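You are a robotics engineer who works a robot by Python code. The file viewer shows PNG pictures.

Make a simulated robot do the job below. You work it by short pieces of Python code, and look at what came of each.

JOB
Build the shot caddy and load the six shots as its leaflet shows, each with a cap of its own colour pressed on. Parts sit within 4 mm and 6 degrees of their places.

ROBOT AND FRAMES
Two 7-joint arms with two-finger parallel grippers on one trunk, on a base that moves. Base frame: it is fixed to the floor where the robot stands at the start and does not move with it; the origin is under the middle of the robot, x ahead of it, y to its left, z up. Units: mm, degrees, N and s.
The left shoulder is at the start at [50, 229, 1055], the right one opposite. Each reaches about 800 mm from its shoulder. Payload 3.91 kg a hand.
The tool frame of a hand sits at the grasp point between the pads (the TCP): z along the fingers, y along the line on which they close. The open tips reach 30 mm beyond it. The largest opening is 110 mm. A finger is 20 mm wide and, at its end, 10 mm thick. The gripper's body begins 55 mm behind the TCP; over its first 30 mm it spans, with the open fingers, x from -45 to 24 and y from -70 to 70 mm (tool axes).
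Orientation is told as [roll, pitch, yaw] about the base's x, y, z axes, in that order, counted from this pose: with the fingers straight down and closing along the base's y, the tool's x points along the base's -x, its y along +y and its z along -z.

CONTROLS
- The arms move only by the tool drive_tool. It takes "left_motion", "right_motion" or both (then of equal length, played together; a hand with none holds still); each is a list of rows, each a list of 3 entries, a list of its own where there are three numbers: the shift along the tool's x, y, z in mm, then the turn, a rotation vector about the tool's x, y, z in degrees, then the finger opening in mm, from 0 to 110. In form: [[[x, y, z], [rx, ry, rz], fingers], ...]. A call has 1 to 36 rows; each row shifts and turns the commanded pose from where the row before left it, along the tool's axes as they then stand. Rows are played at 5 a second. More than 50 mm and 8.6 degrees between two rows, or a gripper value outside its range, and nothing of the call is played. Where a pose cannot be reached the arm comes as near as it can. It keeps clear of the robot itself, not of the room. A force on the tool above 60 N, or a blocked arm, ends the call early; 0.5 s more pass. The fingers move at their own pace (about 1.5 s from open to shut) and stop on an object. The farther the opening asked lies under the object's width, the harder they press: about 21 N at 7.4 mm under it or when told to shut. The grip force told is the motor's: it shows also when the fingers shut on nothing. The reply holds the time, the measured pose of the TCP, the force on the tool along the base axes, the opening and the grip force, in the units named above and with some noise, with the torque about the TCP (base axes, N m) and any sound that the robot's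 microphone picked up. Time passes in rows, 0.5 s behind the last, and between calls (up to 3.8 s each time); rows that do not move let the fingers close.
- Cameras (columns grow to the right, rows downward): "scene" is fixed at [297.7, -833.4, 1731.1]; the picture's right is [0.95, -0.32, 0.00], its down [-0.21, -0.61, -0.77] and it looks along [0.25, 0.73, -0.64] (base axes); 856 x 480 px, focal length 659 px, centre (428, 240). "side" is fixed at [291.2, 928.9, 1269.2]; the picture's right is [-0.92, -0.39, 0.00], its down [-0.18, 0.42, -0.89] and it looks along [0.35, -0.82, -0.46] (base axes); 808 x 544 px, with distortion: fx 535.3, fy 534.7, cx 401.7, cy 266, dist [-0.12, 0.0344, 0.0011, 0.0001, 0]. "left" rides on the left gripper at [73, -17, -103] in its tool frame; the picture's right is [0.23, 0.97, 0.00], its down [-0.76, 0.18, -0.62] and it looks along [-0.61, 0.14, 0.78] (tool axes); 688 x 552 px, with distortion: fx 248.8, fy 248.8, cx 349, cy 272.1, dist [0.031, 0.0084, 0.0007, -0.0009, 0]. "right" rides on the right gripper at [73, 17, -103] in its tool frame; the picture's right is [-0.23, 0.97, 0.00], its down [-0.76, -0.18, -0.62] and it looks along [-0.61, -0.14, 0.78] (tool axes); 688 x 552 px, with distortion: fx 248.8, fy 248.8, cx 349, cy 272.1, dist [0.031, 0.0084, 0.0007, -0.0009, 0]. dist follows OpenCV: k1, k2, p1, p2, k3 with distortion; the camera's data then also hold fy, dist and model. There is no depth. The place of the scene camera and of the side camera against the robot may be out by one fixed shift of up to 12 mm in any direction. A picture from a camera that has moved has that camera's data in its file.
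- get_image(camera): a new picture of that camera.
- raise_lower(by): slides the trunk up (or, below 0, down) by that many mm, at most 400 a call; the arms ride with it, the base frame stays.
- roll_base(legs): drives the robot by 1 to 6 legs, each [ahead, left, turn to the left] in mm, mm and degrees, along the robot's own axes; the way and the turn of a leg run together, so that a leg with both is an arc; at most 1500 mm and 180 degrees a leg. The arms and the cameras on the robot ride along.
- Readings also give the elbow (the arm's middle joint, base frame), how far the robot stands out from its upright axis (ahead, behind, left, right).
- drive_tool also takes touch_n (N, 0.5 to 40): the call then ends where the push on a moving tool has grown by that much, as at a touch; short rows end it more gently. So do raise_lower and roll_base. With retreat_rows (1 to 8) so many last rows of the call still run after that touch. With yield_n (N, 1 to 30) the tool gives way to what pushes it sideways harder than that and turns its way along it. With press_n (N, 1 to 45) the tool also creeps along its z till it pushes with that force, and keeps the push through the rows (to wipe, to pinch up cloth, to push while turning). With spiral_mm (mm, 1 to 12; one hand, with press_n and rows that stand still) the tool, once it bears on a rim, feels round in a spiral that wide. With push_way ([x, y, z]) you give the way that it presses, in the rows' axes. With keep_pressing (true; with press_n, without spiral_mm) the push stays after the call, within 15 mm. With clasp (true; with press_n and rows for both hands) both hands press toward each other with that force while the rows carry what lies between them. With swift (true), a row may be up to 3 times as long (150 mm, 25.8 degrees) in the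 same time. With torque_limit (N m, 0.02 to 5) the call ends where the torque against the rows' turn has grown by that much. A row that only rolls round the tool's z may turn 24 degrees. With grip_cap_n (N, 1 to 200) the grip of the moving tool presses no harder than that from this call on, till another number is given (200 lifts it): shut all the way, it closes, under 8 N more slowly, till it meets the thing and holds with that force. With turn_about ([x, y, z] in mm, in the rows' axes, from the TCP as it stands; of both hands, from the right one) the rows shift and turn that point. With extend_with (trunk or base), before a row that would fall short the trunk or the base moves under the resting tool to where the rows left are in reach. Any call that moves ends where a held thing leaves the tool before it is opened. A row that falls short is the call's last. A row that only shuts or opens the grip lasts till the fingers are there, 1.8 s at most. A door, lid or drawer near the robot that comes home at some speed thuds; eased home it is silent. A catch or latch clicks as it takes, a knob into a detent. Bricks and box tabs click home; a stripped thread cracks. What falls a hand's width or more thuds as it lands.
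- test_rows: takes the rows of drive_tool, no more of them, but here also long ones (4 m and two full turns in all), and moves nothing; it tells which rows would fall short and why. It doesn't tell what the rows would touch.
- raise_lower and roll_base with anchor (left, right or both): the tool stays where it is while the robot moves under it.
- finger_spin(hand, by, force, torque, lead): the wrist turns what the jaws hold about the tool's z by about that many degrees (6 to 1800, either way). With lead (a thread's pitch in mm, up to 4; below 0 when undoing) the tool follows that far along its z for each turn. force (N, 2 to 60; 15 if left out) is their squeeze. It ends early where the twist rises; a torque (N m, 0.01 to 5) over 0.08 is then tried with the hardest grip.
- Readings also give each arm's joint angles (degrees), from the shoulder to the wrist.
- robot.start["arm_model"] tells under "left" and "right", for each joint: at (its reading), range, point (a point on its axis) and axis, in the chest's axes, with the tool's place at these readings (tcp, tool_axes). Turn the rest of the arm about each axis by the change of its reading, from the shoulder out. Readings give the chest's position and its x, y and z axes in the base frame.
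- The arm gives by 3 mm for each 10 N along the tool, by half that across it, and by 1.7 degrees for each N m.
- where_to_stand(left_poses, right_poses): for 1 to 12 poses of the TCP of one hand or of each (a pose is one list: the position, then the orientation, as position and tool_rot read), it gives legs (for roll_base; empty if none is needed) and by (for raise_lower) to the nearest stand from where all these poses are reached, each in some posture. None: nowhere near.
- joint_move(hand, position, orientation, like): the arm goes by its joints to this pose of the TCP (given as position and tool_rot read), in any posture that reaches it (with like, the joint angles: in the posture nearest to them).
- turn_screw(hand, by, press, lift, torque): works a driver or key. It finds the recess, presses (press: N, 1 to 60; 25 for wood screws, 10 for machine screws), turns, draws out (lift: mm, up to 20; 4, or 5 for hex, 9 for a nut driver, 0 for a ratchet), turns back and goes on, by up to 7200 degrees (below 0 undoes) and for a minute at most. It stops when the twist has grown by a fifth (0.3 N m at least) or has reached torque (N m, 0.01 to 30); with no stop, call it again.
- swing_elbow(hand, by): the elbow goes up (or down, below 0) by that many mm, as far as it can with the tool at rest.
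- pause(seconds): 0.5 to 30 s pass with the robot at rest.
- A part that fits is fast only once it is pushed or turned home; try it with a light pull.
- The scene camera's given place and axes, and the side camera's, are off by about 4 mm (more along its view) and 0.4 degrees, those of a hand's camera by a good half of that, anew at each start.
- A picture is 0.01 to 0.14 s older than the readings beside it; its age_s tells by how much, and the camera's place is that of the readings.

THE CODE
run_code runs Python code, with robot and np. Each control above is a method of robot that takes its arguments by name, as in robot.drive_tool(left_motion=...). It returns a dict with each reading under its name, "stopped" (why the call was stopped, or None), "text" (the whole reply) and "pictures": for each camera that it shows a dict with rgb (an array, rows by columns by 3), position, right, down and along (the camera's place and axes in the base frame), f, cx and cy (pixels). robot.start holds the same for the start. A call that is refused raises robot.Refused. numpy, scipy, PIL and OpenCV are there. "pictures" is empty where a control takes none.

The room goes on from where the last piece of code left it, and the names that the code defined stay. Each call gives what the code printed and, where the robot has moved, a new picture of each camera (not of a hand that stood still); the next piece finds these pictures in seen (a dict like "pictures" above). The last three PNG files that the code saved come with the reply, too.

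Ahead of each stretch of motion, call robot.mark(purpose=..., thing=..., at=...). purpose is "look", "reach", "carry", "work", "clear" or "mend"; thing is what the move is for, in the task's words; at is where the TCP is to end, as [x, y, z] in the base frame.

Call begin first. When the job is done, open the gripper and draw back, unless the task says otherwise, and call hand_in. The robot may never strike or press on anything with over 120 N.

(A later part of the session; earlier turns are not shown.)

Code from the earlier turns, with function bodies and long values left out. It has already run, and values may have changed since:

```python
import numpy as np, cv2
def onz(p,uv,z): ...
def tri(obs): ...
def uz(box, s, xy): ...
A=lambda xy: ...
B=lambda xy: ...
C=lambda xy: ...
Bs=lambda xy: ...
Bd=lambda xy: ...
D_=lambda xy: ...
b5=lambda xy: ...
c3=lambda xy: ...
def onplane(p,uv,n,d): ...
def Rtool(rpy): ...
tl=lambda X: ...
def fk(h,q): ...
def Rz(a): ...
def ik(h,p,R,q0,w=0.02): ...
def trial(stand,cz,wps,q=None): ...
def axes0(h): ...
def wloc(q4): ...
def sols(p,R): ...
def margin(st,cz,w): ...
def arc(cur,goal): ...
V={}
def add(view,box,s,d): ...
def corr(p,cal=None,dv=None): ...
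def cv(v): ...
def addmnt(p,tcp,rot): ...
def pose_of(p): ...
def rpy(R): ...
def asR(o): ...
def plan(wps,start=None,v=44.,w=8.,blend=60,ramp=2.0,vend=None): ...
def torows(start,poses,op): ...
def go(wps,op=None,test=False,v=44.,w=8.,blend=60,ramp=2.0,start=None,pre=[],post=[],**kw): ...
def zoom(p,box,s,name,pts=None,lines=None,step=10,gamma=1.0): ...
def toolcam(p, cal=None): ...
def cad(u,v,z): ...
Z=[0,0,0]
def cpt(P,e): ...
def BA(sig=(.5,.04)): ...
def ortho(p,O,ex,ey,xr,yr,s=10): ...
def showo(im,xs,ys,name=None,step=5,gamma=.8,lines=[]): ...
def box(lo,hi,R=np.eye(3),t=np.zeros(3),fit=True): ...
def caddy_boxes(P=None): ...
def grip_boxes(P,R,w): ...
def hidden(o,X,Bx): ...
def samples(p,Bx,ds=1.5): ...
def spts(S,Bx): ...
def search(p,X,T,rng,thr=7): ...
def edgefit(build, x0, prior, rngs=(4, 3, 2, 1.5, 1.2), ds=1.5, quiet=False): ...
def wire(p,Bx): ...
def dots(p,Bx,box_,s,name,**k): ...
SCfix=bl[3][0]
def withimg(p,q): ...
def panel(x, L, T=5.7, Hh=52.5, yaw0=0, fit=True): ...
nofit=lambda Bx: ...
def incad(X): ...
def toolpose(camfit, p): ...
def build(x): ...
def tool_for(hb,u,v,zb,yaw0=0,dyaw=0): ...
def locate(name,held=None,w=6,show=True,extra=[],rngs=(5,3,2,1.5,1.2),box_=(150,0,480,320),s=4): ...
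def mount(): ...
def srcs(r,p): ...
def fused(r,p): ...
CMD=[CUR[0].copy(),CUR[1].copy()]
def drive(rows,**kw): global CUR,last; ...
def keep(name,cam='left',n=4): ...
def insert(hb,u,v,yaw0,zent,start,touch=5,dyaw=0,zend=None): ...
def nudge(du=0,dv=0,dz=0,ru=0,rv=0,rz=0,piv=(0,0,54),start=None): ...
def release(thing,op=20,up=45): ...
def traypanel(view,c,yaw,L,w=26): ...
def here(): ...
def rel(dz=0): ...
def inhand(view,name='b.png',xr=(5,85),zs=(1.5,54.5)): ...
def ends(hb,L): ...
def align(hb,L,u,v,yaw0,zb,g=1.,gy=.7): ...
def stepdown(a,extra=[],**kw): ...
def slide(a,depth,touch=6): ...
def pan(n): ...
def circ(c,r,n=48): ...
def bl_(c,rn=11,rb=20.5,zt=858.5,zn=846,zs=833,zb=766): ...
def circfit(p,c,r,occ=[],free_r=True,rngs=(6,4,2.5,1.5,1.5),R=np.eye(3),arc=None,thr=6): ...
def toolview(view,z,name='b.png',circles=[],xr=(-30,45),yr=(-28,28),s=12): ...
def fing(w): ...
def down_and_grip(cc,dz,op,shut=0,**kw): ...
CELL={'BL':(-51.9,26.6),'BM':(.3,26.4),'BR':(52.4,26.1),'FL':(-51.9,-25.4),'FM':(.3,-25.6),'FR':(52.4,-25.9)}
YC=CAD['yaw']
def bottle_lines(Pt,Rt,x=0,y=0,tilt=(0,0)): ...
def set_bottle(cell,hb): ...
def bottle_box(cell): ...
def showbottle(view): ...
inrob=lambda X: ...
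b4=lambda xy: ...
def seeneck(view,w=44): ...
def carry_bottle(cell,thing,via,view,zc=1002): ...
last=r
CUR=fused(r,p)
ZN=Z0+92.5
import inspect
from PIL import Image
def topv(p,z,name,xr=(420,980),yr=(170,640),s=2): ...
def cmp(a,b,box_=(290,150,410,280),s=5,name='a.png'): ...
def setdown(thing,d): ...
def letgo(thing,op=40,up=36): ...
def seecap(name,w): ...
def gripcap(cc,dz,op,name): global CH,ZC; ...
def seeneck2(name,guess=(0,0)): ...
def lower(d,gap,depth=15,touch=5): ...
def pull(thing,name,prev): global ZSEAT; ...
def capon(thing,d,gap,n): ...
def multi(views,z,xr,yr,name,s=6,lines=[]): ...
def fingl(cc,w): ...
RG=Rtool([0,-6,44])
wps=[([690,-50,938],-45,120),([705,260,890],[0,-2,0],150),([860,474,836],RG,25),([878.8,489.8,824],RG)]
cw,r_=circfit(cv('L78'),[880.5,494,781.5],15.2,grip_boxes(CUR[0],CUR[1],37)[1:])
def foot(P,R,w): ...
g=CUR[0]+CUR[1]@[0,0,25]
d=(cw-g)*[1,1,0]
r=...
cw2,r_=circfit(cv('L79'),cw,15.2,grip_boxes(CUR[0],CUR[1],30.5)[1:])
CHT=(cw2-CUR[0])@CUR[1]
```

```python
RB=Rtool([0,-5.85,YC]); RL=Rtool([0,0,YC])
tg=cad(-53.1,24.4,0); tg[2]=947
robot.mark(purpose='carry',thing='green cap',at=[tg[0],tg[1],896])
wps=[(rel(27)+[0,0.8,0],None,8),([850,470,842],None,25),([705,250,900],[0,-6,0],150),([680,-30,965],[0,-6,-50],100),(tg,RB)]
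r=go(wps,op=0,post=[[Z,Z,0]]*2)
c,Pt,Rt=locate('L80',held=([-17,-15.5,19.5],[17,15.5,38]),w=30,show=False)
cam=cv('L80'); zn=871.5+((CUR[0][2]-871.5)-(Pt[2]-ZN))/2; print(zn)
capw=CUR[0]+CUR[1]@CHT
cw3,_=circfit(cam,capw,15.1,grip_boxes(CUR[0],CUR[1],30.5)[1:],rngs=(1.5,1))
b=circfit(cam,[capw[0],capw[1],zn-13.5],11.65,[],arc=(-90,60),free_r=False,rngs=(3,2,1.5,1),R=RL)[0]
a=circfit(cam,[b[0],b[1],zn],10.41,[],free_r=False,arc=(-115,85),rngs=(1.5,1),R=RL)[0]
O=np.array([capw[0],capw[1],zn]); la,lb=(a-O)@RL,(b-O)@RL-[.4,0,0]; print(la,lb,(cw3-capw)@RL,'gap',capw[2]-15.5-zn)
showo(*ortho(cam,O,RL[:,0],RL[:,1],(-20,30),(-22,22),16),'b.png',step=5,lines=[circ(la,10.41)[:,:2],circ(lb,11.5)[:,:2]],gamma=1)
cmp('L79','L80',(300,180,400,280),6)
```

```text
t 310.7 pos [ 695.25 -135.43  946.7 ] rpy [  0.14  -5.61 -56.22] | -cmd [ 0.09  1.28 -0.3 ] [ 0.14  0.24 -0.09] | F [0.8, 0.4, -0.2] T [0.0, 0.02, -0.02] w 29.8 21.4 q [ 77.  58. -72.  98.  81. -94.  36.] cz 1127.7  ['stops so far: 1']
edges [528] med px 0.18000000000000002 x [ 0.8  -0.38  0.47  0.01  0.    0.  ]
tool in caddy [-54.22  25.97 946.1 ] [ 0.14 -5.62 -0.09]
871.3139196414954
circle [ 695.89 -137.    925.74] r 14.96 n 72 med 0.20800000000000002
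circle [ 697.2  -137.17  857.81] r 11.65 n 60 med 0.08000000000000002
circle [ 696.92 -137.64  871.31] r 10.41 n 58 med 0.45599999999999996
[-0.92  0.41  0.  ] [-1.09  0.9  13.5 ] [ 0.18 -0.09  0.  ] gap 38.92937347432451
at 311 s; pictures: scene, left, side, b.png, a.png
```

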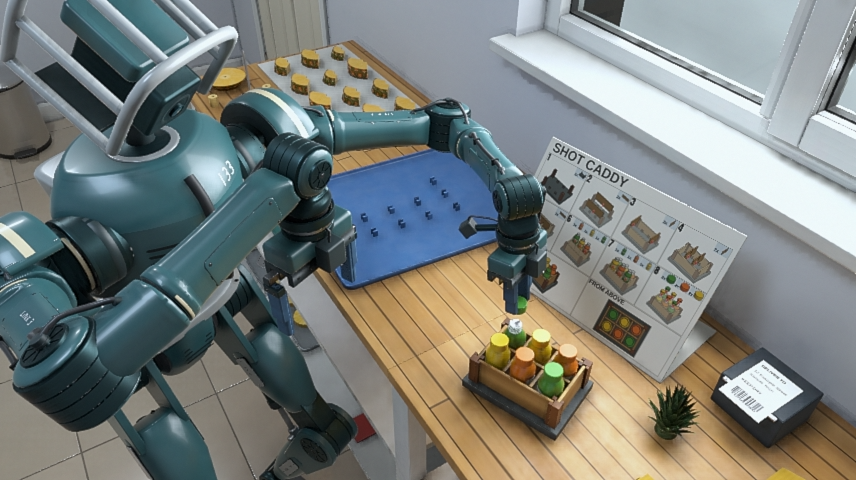

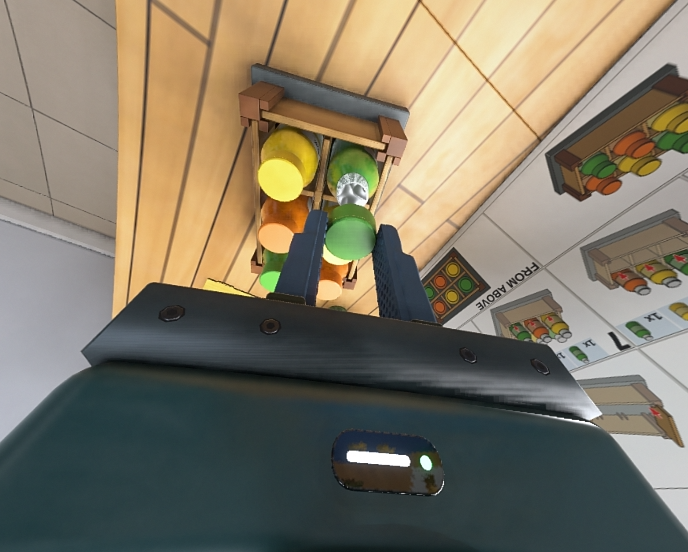

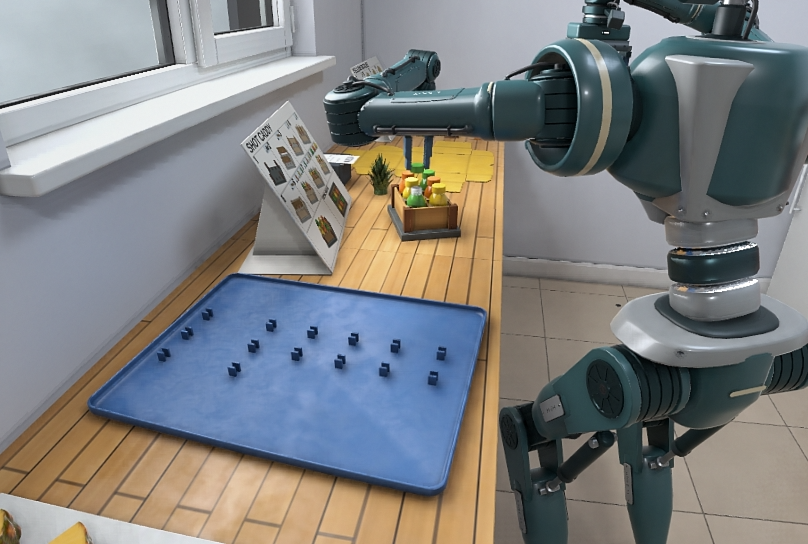

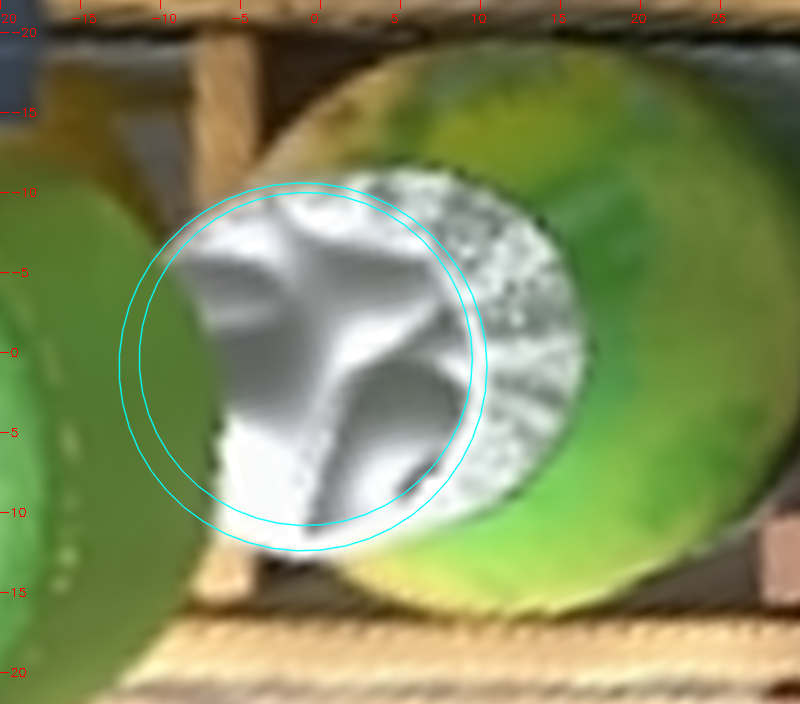

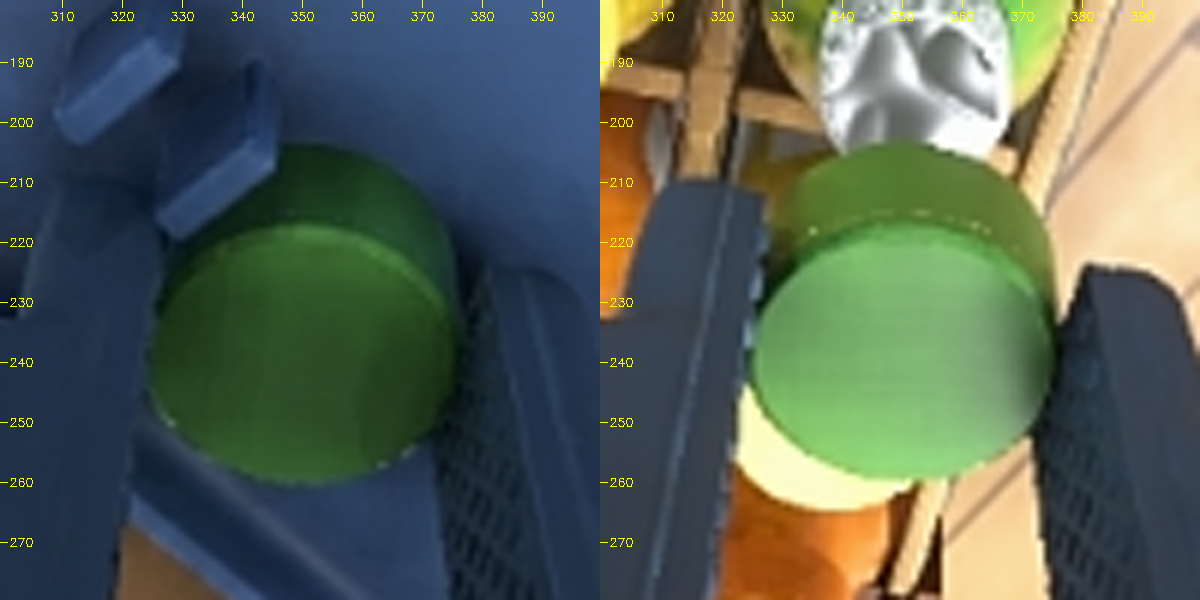

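```python
M=CMD[1].T@RL   # level axes in the tool's axes
T=lambda v:[float(a) for a in M@np.array(v,float)]
d=[-0.9,0.7]; gap=38.9; n=7; m=8
rows=[[T([d[0]/4*(i<4),d[1]/4*(i<4),(gap-4)/n]),Z,0] for i in range(n)]+[[T([0,0,19/m]),Z,0] for i in range(m)]
assert robot.test_rows(left_motion=rows)['text'].startswith('every row is in reach')
r=drive(rows,touch_n=5); keep('L81')
if 'snap' in r['text']:
    robot.mark(purpose='work',thing='green cap',at=list(rel(-1)))
    r=drive([[Z,Z,0]]*4,press_n=12,push_way=T([0,0,1])); keep('L82')
    ZSEAT=CUR[0][2]; deep=0.5*last['left_contact_force'][2]; CMD[0][2]=ZSEAT-deep; up=deep+5.5
    robot.mark(purpose='work',thing='green cap',at=list(rel(up)))
    r=drive([[T([0,0,-up*f]),Z,0] for f in(.5,.35,.15)]+[[Z,Z,0]]*3)
    print([l for l in r['text'].split('\n') if 'left_mean' in l],'rose',CUR[0][2]-ZSEAT)
    keep('L83'); cmp('L82','L83')
else: zoom(V['L81'],(280,140,420,280),7,'a.png'); print('NO SNAP')
```

```text
t 314.3 pos [ 695.84 -136.25  896.47] rpy [  0.14  -5.56 -56.22] | -cmd [-0.41  0.82  0.  ] [ 0.15  0.29 -0.1 ] | F [-0.2, 0.2, 1.0] T [0.01, 0.02, -0.02] w 29.8 20.5 q [ 72.  57. -73.  97.  77. -88.  36.] cz 1127.7 STOP stopped in row 15 (left hand): the force on the tool changed by as muc ['heard: snap', 'stops so far: 1']
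t 315.2 pos [ 695.22 -135.91  896.02] rpy [  0.11  -6.05 -56.15] | -cmd [-1.03  1.16  0.  ] [ 0.12 -0.2  -0.03] | F [-1.1, 2.9, 12.6] T [0.16, -0.02, 0.02] w 29.8 20.9 q [ 71.  58. -73.  97.  77. -88.  36.] cz 1127.9  ['stops so far: 1']
t 316.5 pos [ 696.18 -136.31  901.53] rpy [  0.1   -5.85 -56.19] | -cmd [-0.07  0.75  0.01] [ 0.1  -0.   -0.07] | F [0.3, -0.2, -0.6] T [0.02, -0.01, 0.02] w 29.8 21.0 q [ 72.  58. -72.  97.  77. -88.  36.] cz 1128.1  ['stops so far: 1']
['left_mean force: [-0.14, 0.03, -1.1]'] rose 5.50551941289325
at 317 s; pictures: scene, left, side, a.png
```

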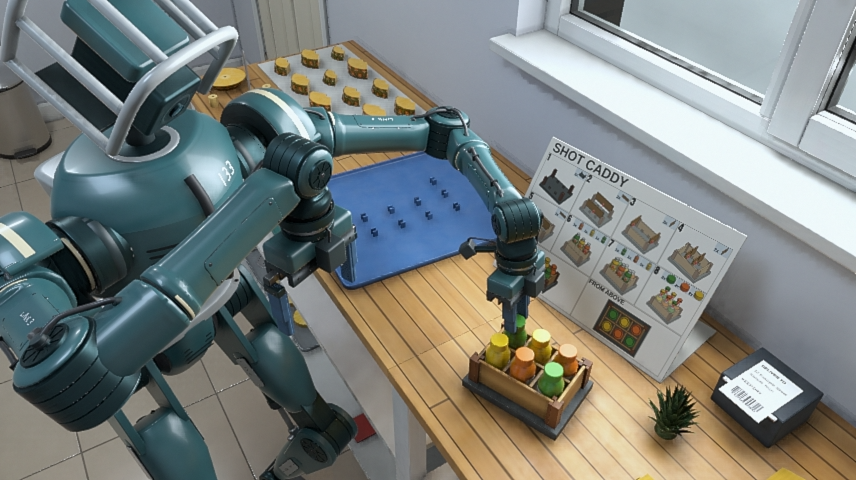

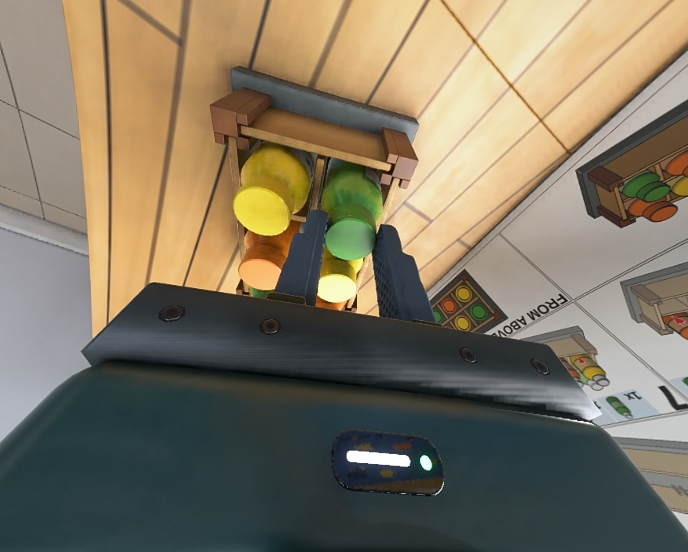

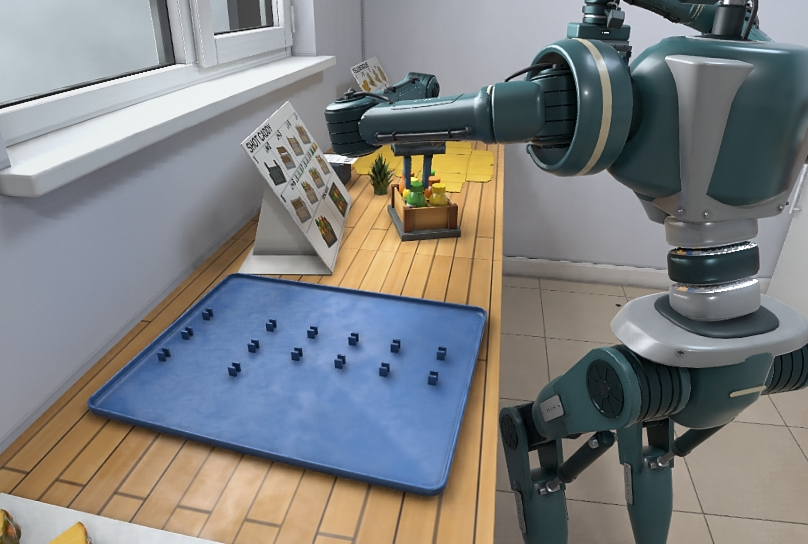

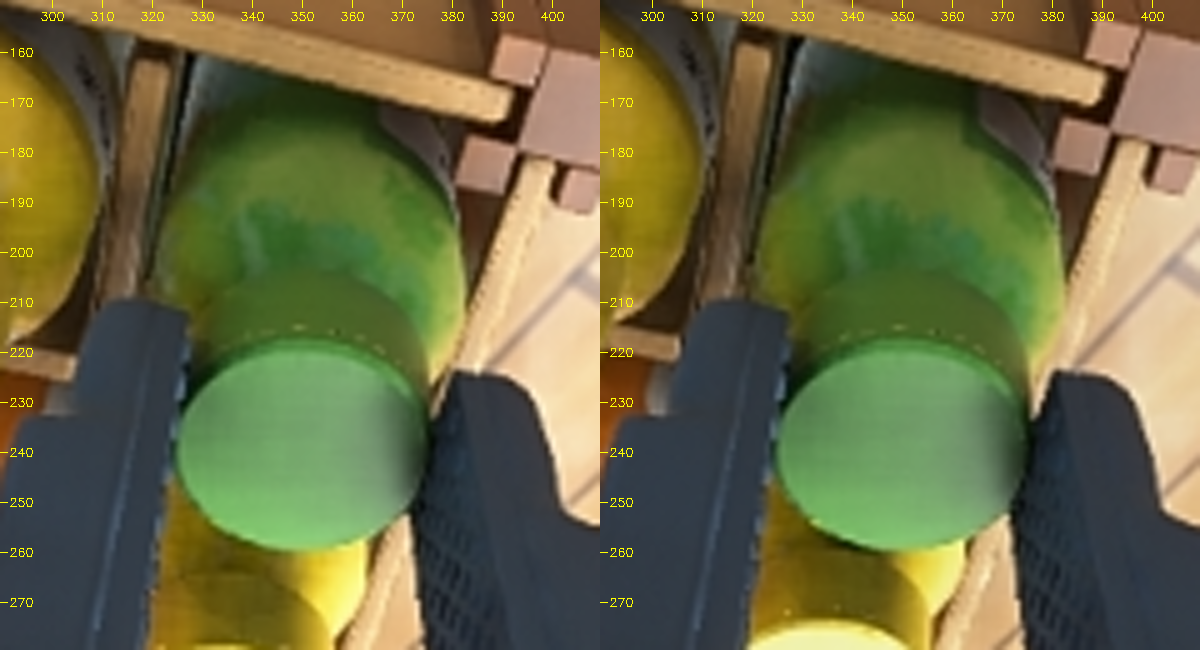

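```python
robot.mark(purpose='work',thing='green cap',at=list(rel(-5.9)))
drive([[T([0,0,3.6]),Z,0],[T([0,0,2.3]),Z,0],[Z,Z,0]])
end=cad(-115,-15,0); end[2]=990
robot.mark(purpose='clear',thing='green cap',at=list(end))
z0=CMD[0][2]
r=go([(rel(50),None,20),(end,YC)],pre=[[Z,Z,40]],op=lambda i,p: 40 if p[2]<z0+45 else 80,ramp=1.5,v=30,post=[[Z,Z,80]])
keep('L84',n=8); keep('scF','scene',10); keep('sdF','side',10)
zoom(V['L84'],(220,130,460,320),5,'a.png')
zoom(V['scF'],(440,290,620,450),6,'b.png')
zoom(V['sdF'],(370,155,480,250),9,'c.png');
```

```text
t 317.3 pos [ 696.14 -136.39  896.88] rpy [  0.06  -5.85 -56.22] | -cmd [-0.11  0.67  1.26] [ 0.06  0.   -0.1 ] | F [-0.2, 1.2, 1.8] T [0.0, 0.04, 0.01] w 29.8 20.8 q [ 71.  58. -73.  97.  77. -88.  36.] cz 1128.2  ['stops so far: 1']
t 319.4 pos [ 626.81 -106.04  991.09] rpy [ -0.14  -0.17 -56.2 ] | -cmd [-1.13  1.24  1.09] [-0.14 -0.16 -0.08] | F [0.6, 0.3, -0.6] T [0.01, 0.01, 0.01] w 79.7 0.2 q [  79.   58.  -67.  110.   89. -105.   48.] cz 1128.1  ['stops so far: 1']
at 319 s; pictures: scene, left, side, a.png, b.png, c.png
```

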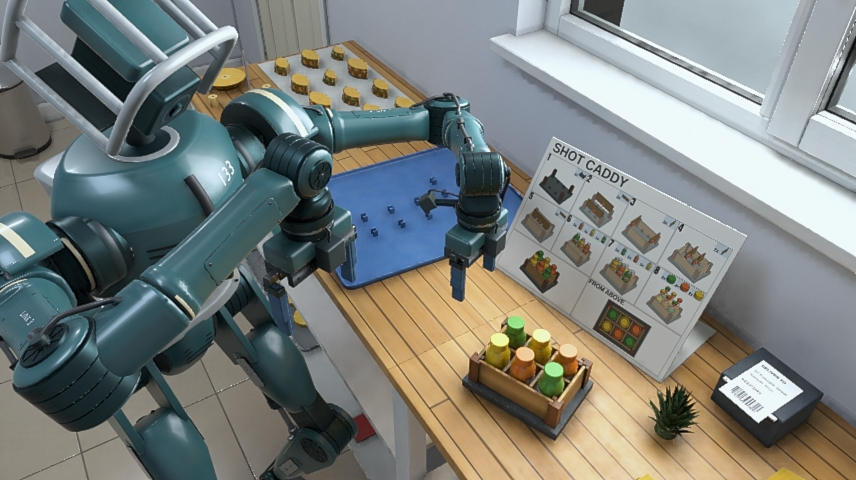

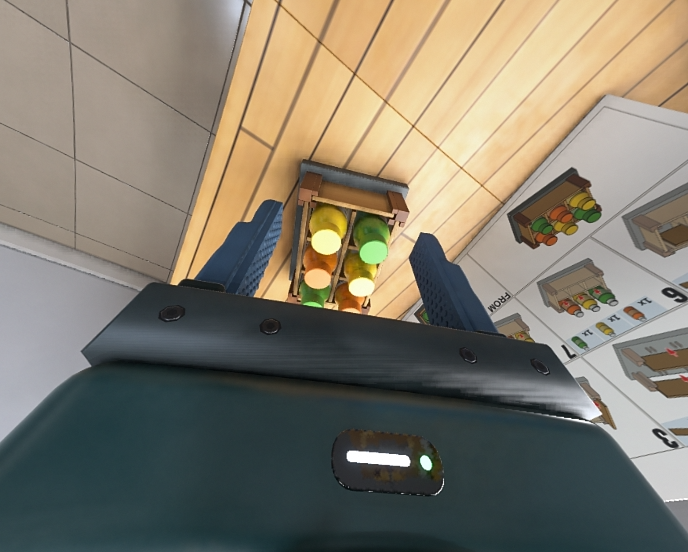

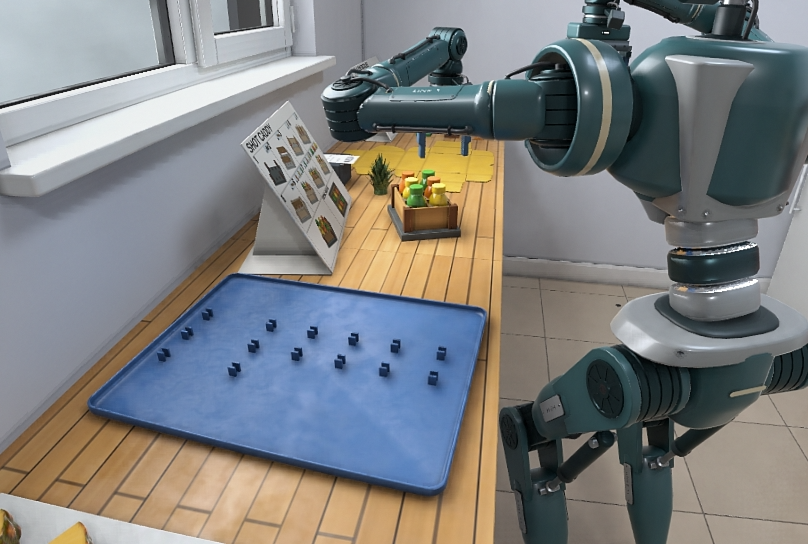

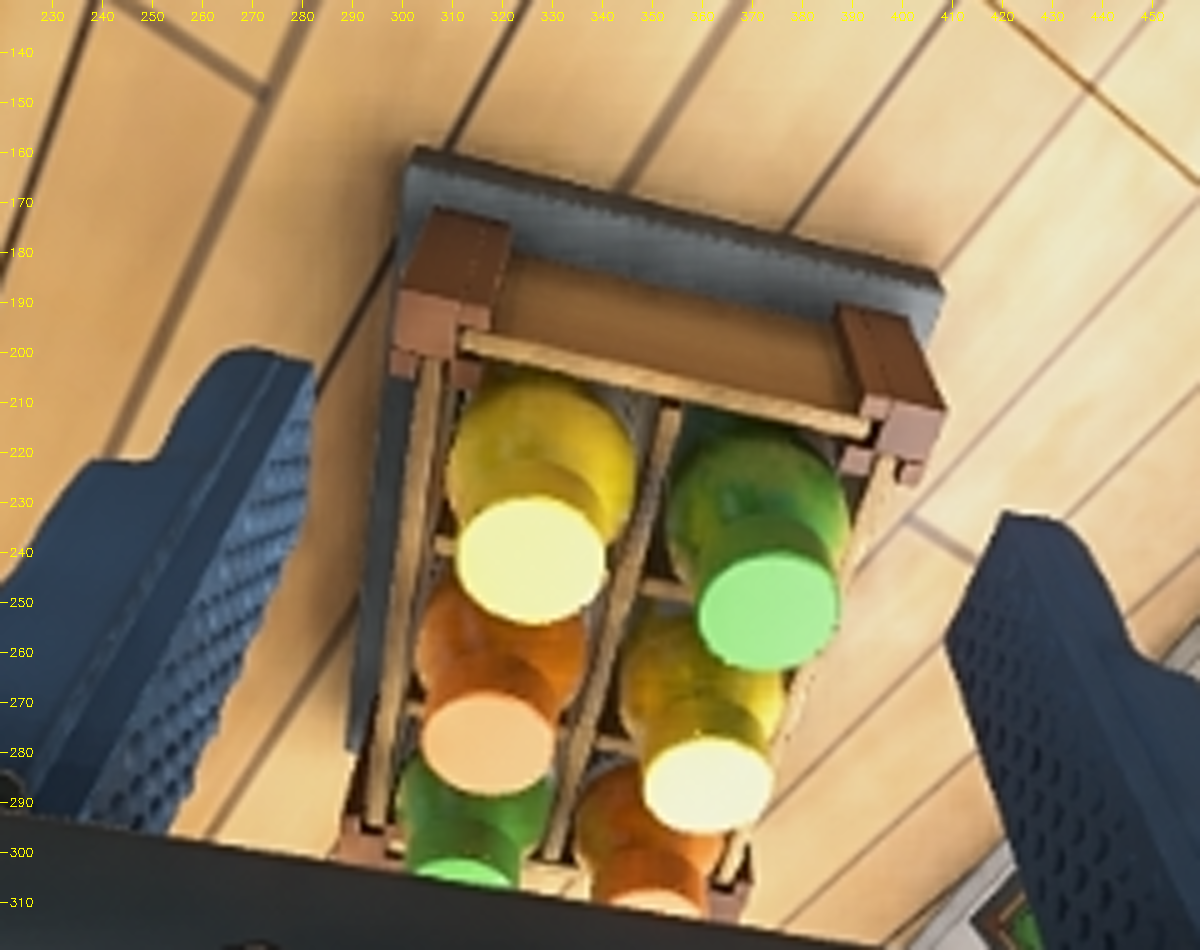

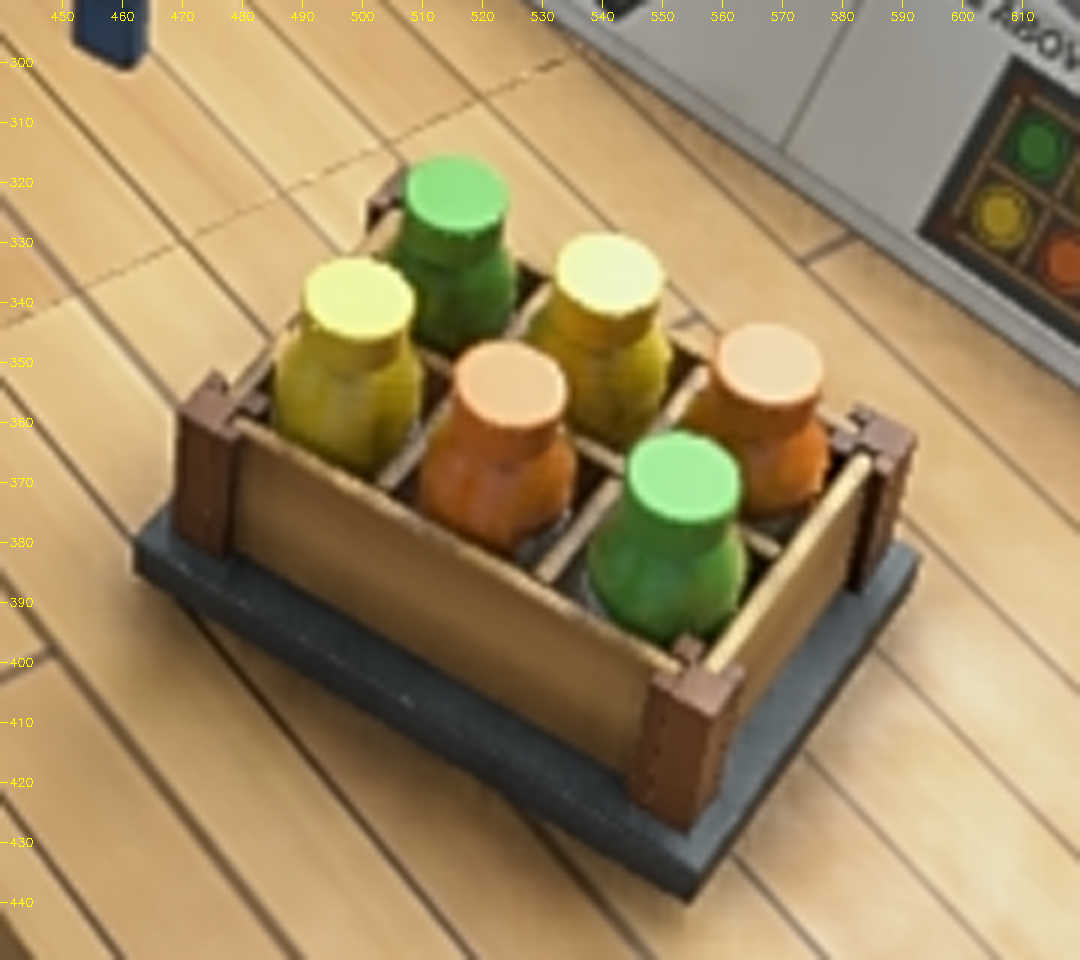

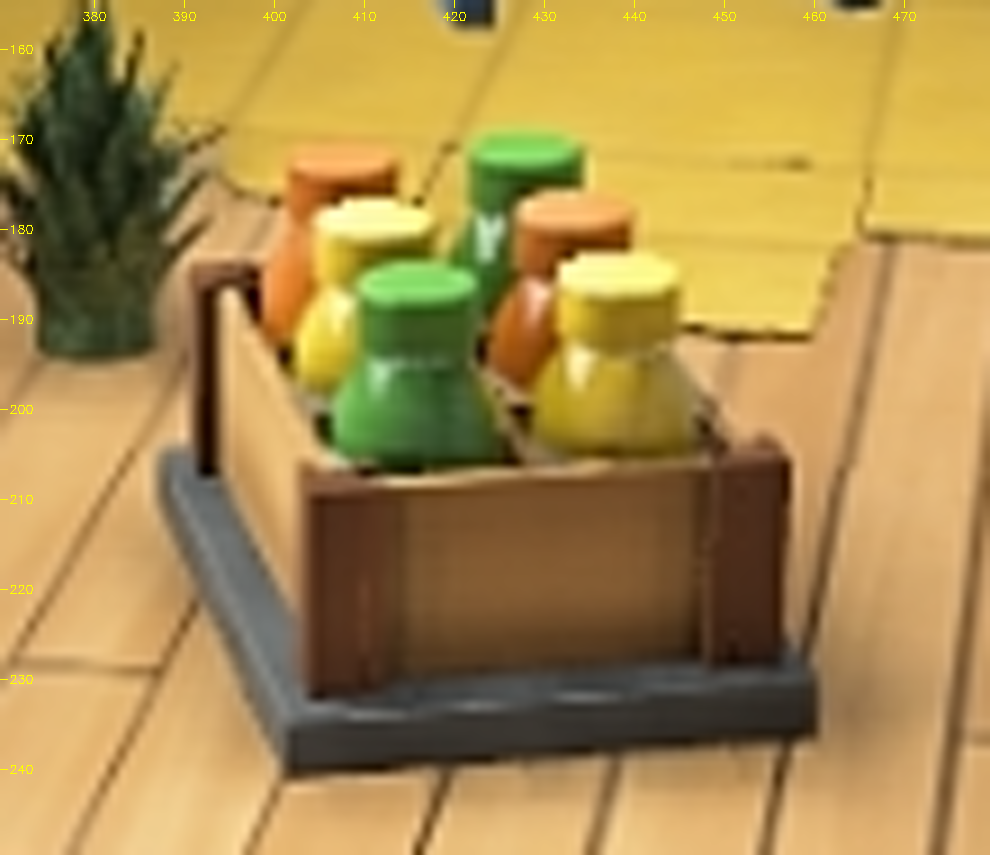

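```python
c,Pt,Rt=locate('L85',w=80,show=False)
ZT=ZN+3.2
for k in ['BL','FL','BM','FM']:
    x=circfit(c,cad(*CELL[k],0)*[1,1,0]+[0,0,ZT],15.0,[],rngs=(4,2.5,1.5,1))[0]; print(k,'hand',incad(x)[0][:2]-CELL[k])
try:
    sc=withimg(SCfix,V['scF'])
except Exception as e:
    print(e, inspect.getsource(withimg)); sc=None
for k in CELL:
    x=circfit(sc,cad(*CELL[k],0)*[1,1,0]+[0,0,ZT],15.0,[],rngs=(2,1.5,1))[0]; print(k,'scene',incad(x)[0][:2]-CELL[k])
# relative check in the hand picture taken after the back right cap
cam=cv('L77'); res={}
for k in ['BR','FR','BM','FM']:
    res[k]=incad(circfit(cam,cad(*CELL[k],0)*[1,1,0]+[0,0,874.7],15.0,grip_boxes(*pose_of(V['L77']),40),rngs=(6,4,2.5,1.5,1))[0])[0][:2]-CELL[k]
print(res)
A=ortho(cv('sd7'),[0,0,775],[1,0,0],[0,1,0],(450,800),(260,400),2)[0].mean(2); B=ortho(cv('sdF'),[0,0,775],[1,0,0],[0,1,0],(450,800),(260,400),2)[0].mean(2)
s=cv2.matchTemplate(B,A[25:-25,25:-25],cv2.TM_CCOEFF_NORMED); print('tray shift mm',(np.array(cv2.minMaxLoc(s)[3])-25)/2)
```

```text
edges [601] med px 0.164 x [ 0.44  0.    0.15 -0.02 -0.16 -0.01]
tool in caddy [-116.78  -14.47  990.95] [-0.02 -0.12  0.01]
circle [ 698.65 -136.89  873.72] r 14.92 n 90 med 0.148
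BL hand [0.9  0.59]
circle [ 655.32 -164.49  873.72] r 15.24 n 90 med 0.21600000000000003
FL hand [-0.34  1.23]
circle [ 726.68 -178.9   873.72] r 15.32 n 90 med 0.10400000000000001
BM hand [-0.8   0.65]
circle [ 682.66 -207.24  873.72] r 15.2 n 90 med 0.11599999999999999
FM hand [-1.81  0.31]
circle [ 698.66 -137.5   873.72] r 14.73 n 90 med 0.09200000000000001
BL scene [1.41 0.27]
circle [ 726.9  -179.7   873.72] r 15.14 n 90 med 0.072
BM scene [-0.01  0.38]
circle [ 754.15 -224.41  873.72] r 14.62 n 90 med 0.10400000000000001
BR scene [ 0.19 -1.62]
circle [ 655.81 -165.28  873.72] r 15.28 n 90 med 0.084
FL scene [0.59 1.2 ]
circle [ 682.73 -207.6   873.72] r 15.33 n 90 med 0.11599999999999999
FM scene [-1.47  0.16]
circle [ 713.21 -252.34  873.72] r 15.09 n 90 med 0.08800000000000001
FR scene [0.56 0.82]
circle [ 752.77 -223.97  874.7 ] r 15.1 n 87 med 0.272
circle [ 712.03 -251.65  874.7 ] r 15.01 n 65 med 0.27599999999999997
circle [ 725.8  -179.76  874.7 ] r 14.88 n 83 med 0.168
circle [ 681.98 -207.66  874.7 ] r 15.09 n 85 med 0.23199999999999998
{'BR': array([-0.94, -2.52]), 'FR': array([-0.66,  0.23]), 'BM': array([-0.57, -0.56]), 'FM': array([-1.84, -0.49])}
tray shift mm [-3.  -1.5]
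at 319 s; pictures: none, as the robot has not moved
```

Request:
hand_in()

```text
Handed in.
```

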